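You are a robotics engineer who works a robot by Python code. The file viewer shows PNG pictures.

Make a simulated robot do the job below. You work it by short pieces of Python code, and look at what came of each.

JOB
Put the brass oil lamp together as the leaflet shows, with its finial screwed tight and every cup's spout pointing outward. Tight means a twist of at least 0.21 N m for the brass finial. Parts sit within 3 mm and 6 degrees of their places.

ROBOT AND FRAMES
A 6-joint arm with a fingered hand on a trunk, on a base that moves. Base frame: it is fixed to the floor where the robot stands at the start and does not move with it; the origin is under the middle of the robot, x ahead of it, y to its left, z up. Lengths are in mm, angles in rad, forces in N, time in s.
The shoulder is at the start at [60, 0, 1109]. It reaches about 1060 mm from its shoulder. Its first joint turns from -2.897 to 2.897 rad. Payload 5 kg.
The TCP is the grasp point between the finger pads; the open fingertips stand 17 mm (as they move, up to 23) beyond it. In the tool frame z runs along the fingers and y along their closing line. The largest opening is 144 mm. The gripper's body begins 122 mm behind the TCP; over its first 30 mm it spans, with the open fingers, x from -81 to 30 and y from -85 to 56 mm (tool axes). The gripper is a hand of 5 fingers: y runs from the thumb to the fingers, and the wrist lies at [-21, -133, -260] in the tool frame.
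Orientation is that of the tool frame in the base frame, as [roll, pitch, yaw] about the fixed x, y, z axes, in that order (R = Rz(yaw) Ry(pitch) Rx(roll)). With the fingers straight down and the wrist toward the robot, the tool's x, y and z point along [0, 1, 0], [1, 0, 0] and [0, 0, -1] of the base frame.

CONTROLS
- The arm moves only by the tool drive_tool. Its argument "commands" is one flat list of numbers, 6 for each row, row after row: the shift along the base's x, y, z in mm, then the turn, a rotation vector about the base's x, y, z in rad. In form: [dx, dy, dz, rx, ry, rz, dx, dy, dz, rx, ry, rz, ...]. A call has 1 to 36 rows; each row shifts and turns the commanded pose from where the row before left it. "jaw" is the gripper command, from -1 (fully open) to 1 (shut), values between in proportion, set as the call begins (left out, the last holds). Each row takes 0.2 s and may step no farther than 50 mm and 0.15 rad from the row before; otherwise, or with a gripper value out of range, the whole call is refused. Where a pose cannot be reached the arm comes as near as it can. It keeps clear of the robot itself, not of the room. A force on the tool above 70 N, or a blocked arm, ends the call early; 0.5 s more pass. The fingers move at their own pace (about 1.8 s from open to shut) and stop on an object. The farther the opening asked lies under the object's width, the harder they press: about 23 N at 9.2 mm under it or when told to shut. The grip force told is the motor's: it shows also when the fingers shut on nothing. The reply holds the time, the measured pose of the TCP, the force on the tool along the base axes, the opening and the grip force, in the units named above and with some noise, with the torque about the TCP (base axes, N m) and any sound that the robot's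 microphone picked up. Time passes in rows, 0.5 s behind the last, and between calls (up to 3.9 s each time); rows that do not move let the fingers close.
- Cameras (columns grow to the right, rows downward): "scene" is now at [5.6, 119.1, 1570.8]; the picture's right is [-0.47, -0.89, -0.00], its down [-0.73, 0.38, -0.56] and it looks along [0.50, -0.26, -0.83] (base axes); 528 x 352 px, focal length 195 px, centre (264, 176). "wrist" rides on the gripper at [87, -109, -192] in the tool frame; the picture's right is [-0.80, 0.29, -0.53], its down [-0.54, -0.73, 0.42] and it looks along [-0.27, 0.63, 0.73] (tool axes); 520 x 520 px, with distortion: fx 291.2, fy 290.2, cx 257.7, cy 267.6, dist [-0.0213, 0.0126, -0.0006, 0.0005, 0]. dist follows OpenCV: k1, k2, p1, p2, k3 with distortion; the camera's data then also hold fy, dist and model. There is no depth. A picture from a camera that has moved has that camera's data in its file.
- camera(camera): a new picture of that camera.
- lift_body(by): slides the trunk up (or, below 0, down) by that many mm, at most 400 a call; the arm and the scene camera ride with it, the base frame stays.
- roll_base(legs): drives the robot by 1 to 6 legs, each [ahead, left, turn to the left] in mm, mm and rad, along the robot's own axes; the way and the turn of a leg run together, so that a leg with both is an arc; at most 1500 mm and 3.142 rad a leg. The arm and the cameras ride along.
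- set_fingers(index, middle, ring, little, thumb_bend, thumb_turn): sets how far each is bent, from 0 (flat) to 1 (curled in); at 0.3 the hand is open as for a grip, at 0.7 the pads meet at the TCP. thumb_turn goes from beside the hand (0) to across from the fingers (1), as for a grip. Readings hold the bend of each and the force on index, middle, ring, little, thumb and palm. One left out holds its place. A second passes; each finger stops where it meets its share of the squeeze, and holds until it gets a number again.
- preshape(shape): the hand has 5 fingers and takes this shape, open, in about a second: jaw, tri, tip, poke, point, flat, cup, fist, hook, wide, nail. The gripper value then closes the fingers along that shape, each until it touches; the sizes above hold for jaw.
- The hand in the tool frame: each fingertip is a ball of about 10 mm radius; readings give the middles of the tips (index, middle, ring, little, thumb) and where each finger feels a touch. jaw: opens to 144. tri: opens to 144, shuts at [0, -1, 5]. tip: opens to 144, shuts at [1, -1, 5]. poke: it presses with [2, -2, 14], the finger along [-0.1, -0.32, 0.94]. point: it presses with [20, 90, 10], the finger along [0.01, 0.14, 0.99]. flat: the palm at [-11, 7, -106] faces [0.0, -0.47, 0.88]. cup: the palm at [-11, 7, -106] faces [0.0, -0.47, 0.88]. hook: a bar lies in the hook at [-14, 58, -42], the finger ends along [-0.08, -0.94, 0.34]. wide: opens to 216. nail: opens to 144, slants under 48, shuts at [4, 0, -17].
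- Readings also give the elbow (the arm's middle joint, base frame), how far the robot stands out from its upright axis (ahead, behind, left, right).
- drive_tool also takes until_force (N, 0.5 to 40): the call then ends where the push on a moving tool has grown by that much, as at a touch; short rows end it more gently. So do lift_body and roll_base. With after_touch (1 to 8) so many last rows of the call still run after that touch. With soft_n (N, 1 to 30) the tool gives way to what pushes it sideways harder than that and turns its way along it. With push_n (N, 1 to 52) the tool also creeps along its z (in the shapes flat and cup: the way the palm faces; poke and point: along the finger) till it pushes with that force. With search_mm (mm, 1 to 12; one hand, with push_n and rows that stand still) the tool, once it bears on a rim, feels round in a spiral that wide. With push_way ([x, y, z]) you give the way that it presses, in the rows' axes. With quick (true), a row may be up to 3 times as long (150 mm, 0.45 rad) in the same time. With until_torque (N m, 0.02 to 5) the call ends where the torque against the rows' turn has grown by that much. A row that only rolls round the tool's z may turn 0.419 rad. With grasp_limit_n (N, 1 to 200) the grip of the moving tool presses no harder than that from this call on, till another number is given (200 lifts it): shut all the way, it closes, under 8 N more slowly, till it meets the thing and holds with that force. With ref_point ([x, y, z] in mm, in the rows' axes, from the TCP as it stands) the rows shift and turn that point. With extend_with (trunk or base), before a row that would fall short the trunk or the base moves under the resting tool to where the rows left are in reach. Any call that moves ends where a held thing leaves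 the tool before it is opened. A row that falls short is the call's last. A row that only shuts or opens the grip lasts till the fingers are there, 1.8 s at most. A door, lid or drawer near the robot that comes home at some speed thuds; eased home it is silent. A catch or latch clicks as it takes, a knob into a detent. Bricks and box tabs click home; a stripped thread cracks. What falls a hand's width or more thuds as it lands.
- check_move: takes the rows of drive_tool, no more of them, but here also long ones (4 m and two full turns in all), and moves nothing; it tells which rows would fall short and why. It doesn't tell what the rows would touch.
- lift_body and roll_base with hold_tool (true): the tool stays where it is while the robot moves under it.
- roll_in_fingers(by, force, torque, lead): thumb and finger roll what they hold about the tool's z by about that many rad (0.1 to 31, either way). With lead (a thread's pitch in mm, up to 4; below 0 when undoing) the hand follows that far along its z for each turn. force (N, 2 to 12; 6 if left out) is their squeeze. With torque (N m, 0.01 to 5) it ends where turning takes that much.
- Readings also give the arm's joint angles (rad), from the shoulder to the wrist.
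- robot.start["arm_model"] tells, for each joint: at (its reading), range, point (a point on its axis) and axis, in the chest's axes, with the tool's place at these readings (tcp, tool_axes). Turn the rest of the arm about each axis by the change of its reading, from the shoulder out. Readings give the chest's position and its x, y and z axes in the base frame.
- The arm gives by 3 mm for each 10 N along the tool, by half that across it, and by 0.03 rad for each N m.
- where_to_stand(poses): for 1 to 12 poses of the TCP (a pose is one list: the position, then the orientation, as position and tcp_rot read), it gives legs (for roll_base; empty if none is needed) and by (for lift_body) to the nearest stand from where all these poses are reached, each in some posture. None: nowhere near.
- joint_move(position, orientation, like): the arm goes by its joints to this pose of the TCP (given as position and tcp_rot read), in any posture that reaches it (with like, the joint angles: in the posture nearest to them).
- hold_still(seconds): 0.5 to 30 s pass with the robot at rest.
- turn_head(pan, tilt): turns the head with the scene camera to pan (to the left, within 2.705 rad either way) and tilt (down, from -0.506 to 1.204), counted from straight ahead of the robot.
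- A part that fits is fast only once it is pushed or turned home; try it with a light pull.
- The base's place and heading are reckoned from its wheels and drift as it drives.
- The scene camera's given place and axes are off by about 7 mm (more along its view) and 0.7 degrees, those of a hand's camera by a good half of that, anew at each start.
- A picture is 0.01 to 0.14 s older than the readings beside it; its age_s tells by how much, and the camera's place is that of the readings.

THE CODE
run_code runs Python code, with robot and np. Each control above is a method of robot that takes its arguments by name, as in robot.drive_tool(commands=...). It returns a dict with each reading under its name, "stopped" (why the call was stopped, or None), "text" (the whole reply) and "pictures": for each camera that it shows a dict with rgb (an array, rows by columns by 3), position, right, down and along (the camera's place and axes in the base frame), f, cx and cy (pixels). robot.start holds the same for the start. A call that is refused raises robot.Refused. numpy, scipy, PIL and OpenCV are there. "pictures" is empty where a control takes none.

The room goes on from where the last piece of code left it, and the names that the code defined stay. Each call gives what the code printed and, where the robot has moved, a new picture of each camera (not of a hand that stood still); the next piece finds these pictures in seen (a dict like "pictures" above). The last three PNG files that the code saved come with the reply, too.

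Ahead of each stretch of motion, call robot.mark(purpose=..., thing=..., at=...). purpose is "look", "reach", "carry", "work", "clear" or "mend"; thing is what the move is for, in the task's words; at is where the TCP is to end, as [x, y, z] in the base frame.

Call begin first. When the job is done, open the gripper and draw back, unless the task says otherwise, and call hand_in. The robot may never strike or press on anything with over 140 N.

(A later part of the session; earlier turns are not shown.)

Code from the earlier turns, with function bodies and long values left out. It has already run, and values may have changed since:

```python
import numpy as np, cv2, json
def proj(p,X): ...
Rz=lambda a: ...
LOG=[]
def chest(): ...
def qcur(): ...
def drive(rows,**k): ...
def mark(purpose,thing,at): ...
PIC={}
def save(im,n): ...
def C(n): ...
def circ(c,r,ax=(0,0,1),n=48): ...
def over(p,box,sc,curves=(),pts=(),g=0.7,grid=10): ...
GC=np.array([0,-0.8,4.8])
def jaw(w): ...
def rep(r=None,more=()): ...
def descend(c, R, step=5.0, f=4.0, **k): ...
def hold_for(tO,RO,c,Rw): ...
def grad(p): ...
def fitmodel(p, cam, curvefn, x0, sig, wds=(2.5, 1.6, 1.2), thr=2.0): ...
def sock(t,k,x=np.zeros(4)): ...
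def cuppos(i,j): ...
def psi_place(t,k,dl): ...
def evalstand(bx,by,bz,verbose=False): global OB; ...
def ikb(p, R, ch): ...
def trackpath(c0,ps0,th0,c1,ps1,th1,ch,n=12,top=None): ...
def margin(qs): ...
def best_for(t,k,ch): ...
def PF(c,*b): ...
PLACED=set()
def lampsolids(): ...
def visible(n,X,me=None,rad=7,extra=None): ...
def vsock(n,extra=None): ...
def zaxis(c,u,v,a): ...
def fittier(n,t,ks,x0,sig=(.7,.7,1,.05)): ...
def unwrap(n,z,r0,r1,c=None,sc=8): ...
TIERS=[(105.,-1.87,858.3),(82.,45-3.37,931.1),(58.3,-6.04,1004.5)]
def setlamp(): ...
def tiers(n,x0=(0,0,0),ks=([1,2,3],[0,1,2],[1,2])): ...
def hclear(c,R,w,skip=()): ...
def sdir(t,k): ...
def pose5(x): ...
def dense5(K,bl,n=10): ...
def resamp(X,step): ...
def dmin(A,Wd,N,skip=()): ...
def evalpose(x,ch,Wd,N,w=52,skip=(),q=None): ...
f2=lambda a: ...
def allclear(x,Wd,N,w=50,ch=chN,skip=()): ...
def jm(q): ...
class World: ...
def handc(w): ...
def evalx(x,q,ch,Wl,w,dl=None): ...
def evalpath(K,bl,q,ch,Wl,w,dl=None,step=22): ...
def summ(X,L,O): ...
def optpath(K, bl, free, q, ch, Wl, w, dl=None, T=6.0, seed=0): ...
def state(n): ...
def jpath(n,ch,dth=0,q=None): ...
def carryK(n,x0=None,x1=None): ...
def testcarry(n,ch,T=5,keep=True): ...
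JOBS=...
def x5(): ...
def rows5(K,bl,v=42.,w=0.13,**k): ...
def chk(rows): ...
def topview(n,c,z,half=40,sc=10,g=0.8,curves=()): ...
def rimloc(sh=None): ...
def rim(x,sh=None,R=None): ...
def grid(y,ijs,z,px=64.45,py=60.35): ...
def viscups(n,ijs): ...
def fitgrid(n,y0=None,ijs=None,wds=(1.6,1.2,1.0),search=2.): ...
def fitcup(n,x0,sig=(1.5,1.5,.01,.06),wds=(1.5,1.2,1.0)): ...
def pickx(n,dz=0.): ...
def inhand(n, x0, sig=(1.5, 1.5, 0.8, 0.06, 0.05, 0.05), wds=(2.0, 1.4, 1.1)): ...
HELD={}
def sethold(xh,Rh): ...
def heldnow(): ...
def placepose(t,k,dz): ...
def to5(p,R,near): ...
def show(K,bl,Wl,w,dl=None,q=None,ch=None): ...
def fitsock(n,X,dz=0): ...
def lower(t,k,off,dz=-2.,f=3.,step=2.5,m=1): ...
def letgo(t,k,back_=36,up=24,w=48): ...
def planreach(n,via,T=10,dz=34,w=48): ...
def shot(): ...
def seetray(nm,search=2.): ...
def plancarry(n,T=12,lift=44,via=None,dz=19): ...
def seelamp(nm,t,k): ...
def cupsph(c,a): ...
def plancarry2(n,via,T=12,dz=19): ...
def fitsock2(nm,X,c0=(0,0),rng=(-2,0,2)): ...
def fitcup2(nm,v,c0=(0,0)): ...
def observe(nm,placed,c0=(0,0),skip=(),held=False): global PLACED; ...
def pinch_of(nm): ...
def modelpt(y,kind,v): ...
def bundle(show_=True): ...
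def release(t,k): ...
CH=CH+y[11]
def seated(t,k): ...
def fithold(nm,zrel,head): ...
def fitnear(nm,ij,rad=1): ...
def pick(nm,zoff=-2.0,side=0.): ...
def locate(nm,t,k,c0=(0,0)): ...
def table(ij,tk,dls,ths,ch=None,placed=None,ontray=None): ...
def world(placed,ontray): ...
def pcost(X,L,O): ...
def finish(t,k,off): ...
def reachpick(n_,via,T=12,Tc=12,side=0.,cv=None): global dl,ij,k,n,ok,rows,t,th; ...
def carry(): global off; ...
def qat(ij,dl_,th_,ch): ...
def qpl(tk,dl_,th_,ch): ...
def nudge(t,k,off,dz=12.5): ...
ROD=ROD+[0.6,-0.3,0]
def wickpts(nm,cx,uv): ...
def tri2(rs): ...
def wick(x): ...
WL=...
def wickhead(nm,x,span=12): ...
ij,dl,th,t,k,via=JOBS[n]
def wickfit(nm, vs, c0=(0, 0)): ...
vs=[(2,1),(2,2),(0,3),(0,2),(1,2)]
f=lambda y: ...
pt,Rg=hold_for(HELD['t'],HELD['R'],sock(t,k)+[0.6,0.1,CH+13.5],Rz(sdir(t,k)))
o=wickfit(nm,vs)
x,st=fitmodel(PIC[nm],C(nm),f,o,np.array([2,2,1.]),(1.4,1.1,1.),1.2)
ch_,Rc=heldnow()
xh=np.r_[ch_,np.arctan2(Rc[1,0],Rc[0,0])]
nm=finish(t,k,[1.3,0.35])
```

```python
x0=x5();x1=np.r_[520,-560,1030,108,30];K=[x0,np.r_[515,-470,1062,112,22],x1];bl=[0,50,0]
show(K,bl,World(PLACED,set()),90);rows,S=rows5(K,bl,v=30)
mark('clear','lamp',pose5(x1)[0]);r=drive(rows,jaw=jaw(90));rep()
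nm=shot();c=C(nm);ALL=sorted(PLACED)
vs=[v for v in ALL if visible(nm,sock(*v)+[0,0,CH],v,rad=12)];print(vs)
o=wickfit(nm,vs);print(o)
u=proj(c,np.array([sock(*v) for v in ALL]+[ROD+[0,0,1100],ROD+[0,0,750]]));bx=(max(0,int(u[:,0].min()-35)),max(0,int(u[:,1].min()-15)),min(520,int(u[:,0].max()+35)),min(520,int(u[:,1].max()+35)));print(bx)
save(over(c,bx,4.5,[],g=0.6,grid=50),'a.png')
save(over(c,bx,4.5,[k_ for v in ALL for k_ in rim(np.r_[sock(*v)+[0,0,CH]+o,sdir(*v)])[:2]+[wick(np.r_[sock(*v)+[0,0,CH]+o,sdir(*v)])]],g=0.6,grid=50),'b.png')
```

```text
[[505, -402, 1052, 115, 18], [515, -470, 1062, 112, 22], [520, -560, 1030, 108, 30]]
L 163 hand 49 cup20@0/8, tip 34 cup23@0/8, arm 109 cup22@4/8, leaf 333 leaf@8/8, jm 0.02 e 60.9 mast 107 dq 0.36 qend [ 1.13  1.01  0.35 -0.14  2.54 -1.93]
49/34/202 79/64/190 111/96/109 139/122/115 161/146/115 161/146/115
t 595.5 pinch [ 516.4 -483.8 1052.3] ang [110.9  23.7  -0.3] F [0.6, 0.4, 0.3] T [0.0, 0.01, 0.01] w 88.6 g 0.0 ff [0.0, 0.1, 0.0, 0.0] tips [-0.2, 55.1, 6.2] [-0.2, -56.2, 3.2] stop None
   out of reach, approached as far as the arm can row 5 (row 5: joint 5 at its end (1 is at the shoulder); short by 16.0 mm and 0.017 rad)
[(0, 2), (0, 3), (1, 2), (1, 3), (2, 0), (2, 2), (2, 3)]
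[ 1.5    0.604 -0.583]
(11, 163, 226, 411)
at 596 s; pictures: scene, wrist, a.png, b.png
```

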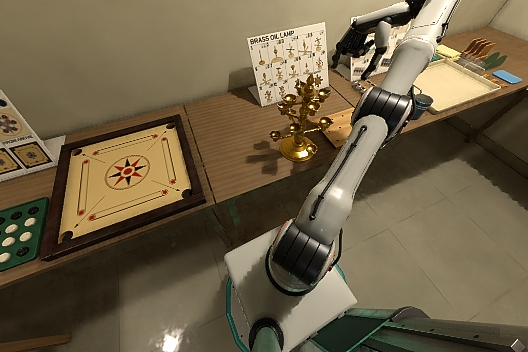

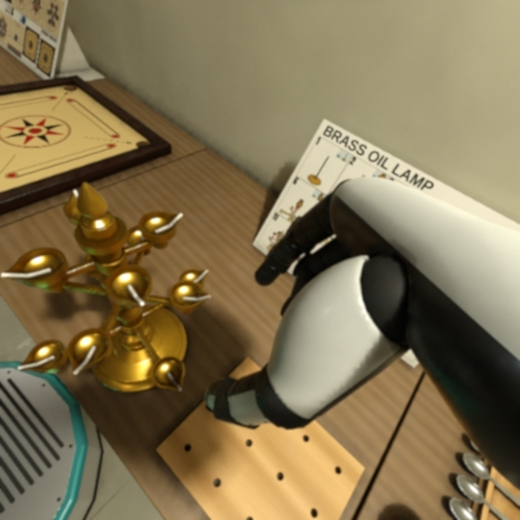

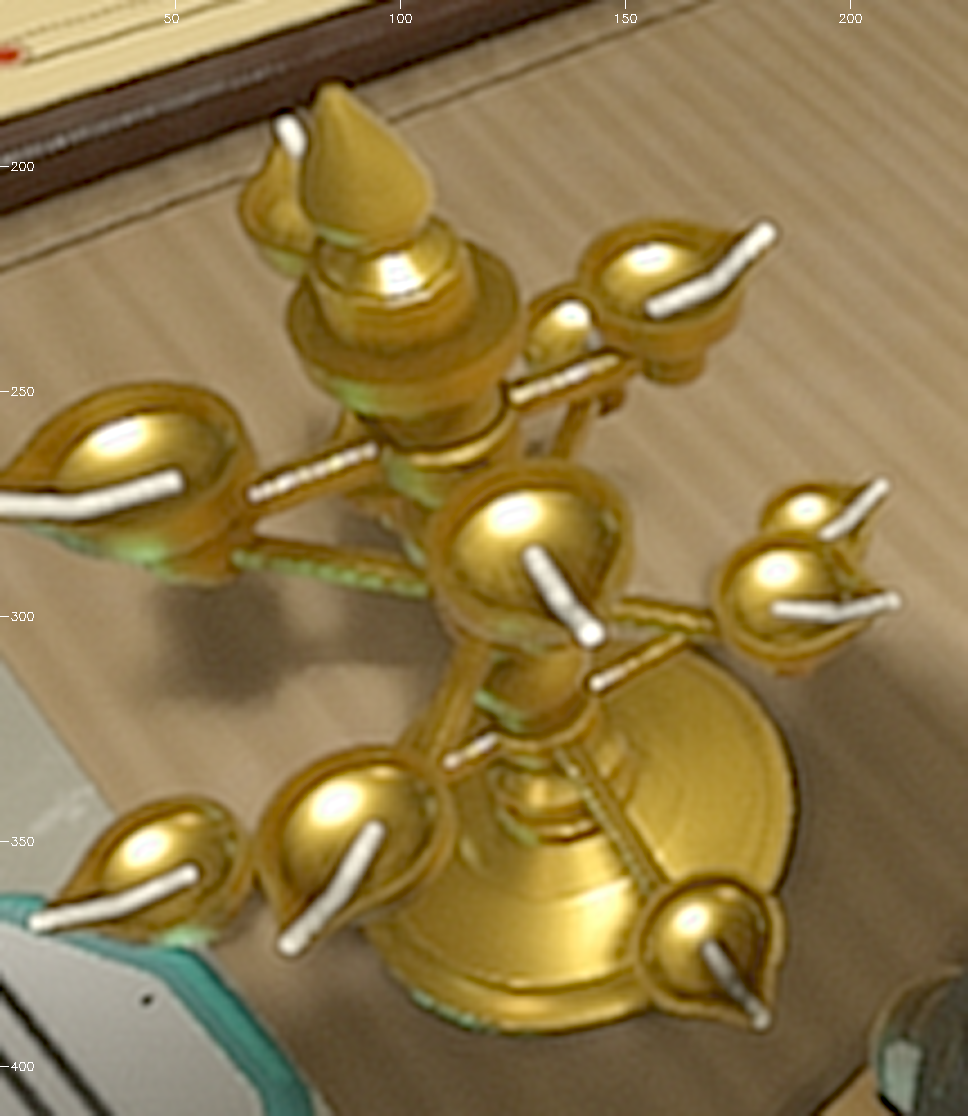

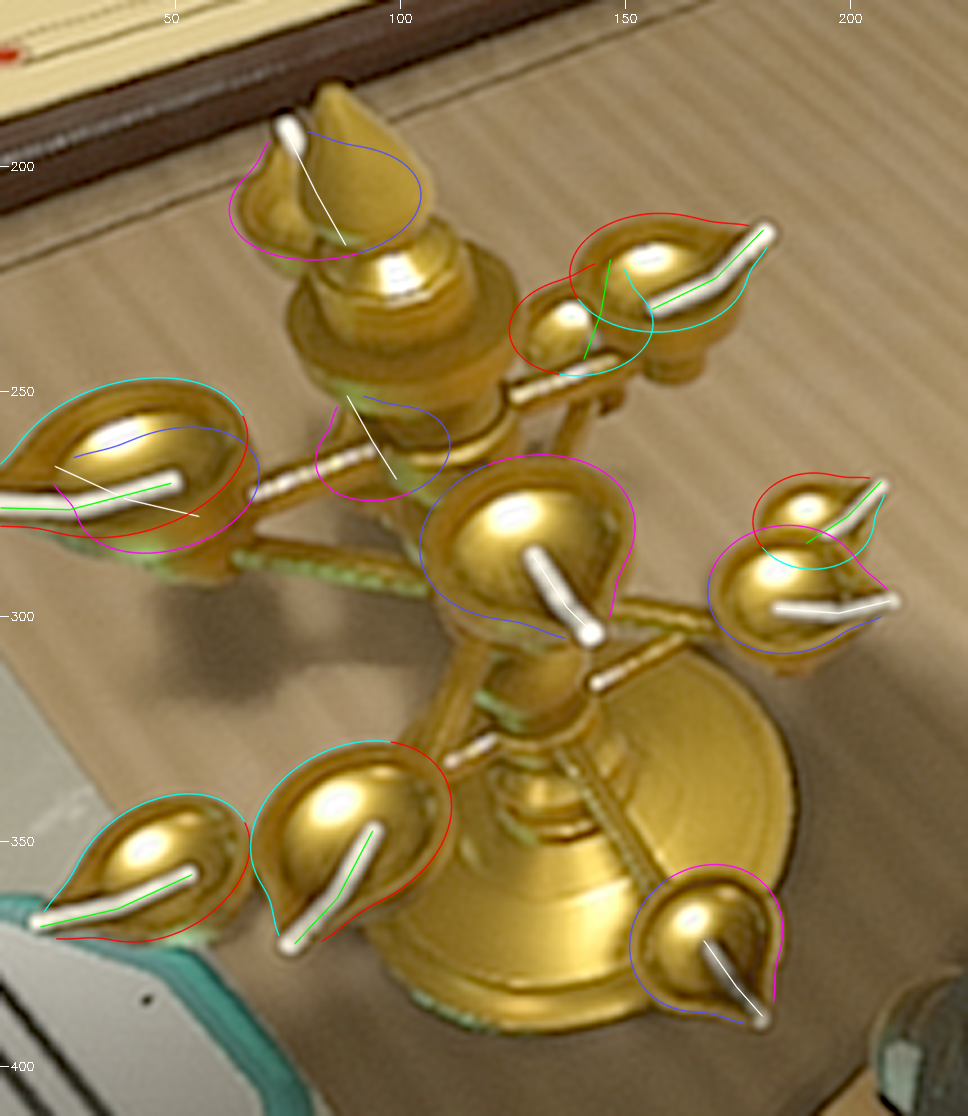

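```python
order=[(j[3],j[4]) for j in JOBS]
views={'W107':7,'W108':8,'W112':8,'W113':9,'W117':9,'W118':10,'W122':10,'W123':11,'W127':11,'W129':12,'W130':12}
data={v:[] for v in order};sv=set(PLACED)
for nm_,cnt in views.items():
    PLACED.clear();PLACED.update(order[:cnt]);pc=pinch_of(nm_);exs=[(pc,pc,26)]
    vs=[v for v in order[:cnt] if visible(nm_,sock(*v)+[0,0,CH],v,rad=22,extra=exs)]
    if len(vs)<3:continue
    o=wickfit(nm_,vs);c=C(nm_)
    for v in vs:
        X=sock(*v)+[0,0,CH]+o;x,st=fitmodel(PIC[nm_],c,lambda y:rim([y[0],y[1],X[2],sdir(*v)]),X[:2],np.array([2,2.]),(1.5,1.1,1.),1.2)
        if st[0]>75 and st[2]<0.5:
            d=X-c['position'];h=wickhead(nm_,np.r_[x,X[2],sdir(*v)],10)[0];data[v].append((x-X[:2],d[:2]/d[2],h))
PLACED.clear();PLACED.update(sv)
for v in order:
    L=data[v]
    if not L:print(v,'no view');continue
    A=np.vstack([np.c_[np.eye(2),-s_] for _,s_,_ in L]+[[[0,0,.15]]]);b=np.r_[np.concatenate([a for a,_,_ in L]),0];sol=np.linalg.lstsq(A,b,rcond=None)[0]
    print(v,len(L),'views; offset',sol.round(1),'spout',np.round([h for *_,h in L],1),'median',np.median([h for *_,h in L]).round(1))
print('hand to lamp',f2(evalx(x5(),qcur(),chest(),World(PLACED,set()),90)['hand']),f2(evalx(x5(),qcur(),chest(),World(PLACED,set()),90)['tip']),f2(evalx(x5(),qcur(),chest(),World(PLACED,set()),90)['arm']))
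print([l for l in ' '.join(LOG[-80:]).split('\n') if 'sound' in l.lower() or 'thud' in l.lower()])
print(TIERS)
```

```text
(0, 0) 5 views; offset [ 0.3 -0.1  0. ] spout [-1.  -2.1 -2.2 -1.8 -5.8] median -2.1
(0, 3) 6 views; offset [-0.2 -0.2 -1.3] spout [-1.8 -1.2 -0.4 -0.4  0.3  0.1] median -0.4
(0, 1) no view
(0, 2) 1 views; offset [-0.2  0.3  0. ] spout [-3.] median -3.0
(1, 2) 3 views; offset [-0.2 -0.5  1.6] spout [-0.5 -0.3 -1.3] median -0.5
(1, 1) no view
(1, 3) 7 views; offset [ 0.6 -0.3 -0.5] spout [-1.7 -3.4 -3.7 -2.5 -2.5 -0.7  0.3] median -2.5
(1, 0) 4 views; offset [0.5 0.2 0.5] spout [1.5 1.  1.5 1.2] median 1.4
(2, 1) 3 views; offset [ 0.7 -0.1 -0.4] spout [0.5 0.5 1.7] median 0.5
(2, 2) 2 views; offset [-0.  -1.  -0.2] spout [-1.1 -2.1] median -1.6
(2, 0) 1 views; offset [ 0.2 -1.   0. ] spout [-1.3] median -1.3
(2, 3) no view
hand to lamp 112 cup23 98 cup23 103 cup22
[]
[(np.float64(104.94125385929573), np.float64(-0.659540941121922), np.float64(857.5969929243166)), (np.float64(82.05771858083405), np.float64(43.8465322977571), np.float64(931.3372309851471)), (np.float64(57.990041459256055), np.float64(-3.6429888204679406), np.float64(1005.6676555316593))]
at 596 s; pictures: none, as the robot has not moved
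```

Request:
hand_in()

```text
Handed in.
```

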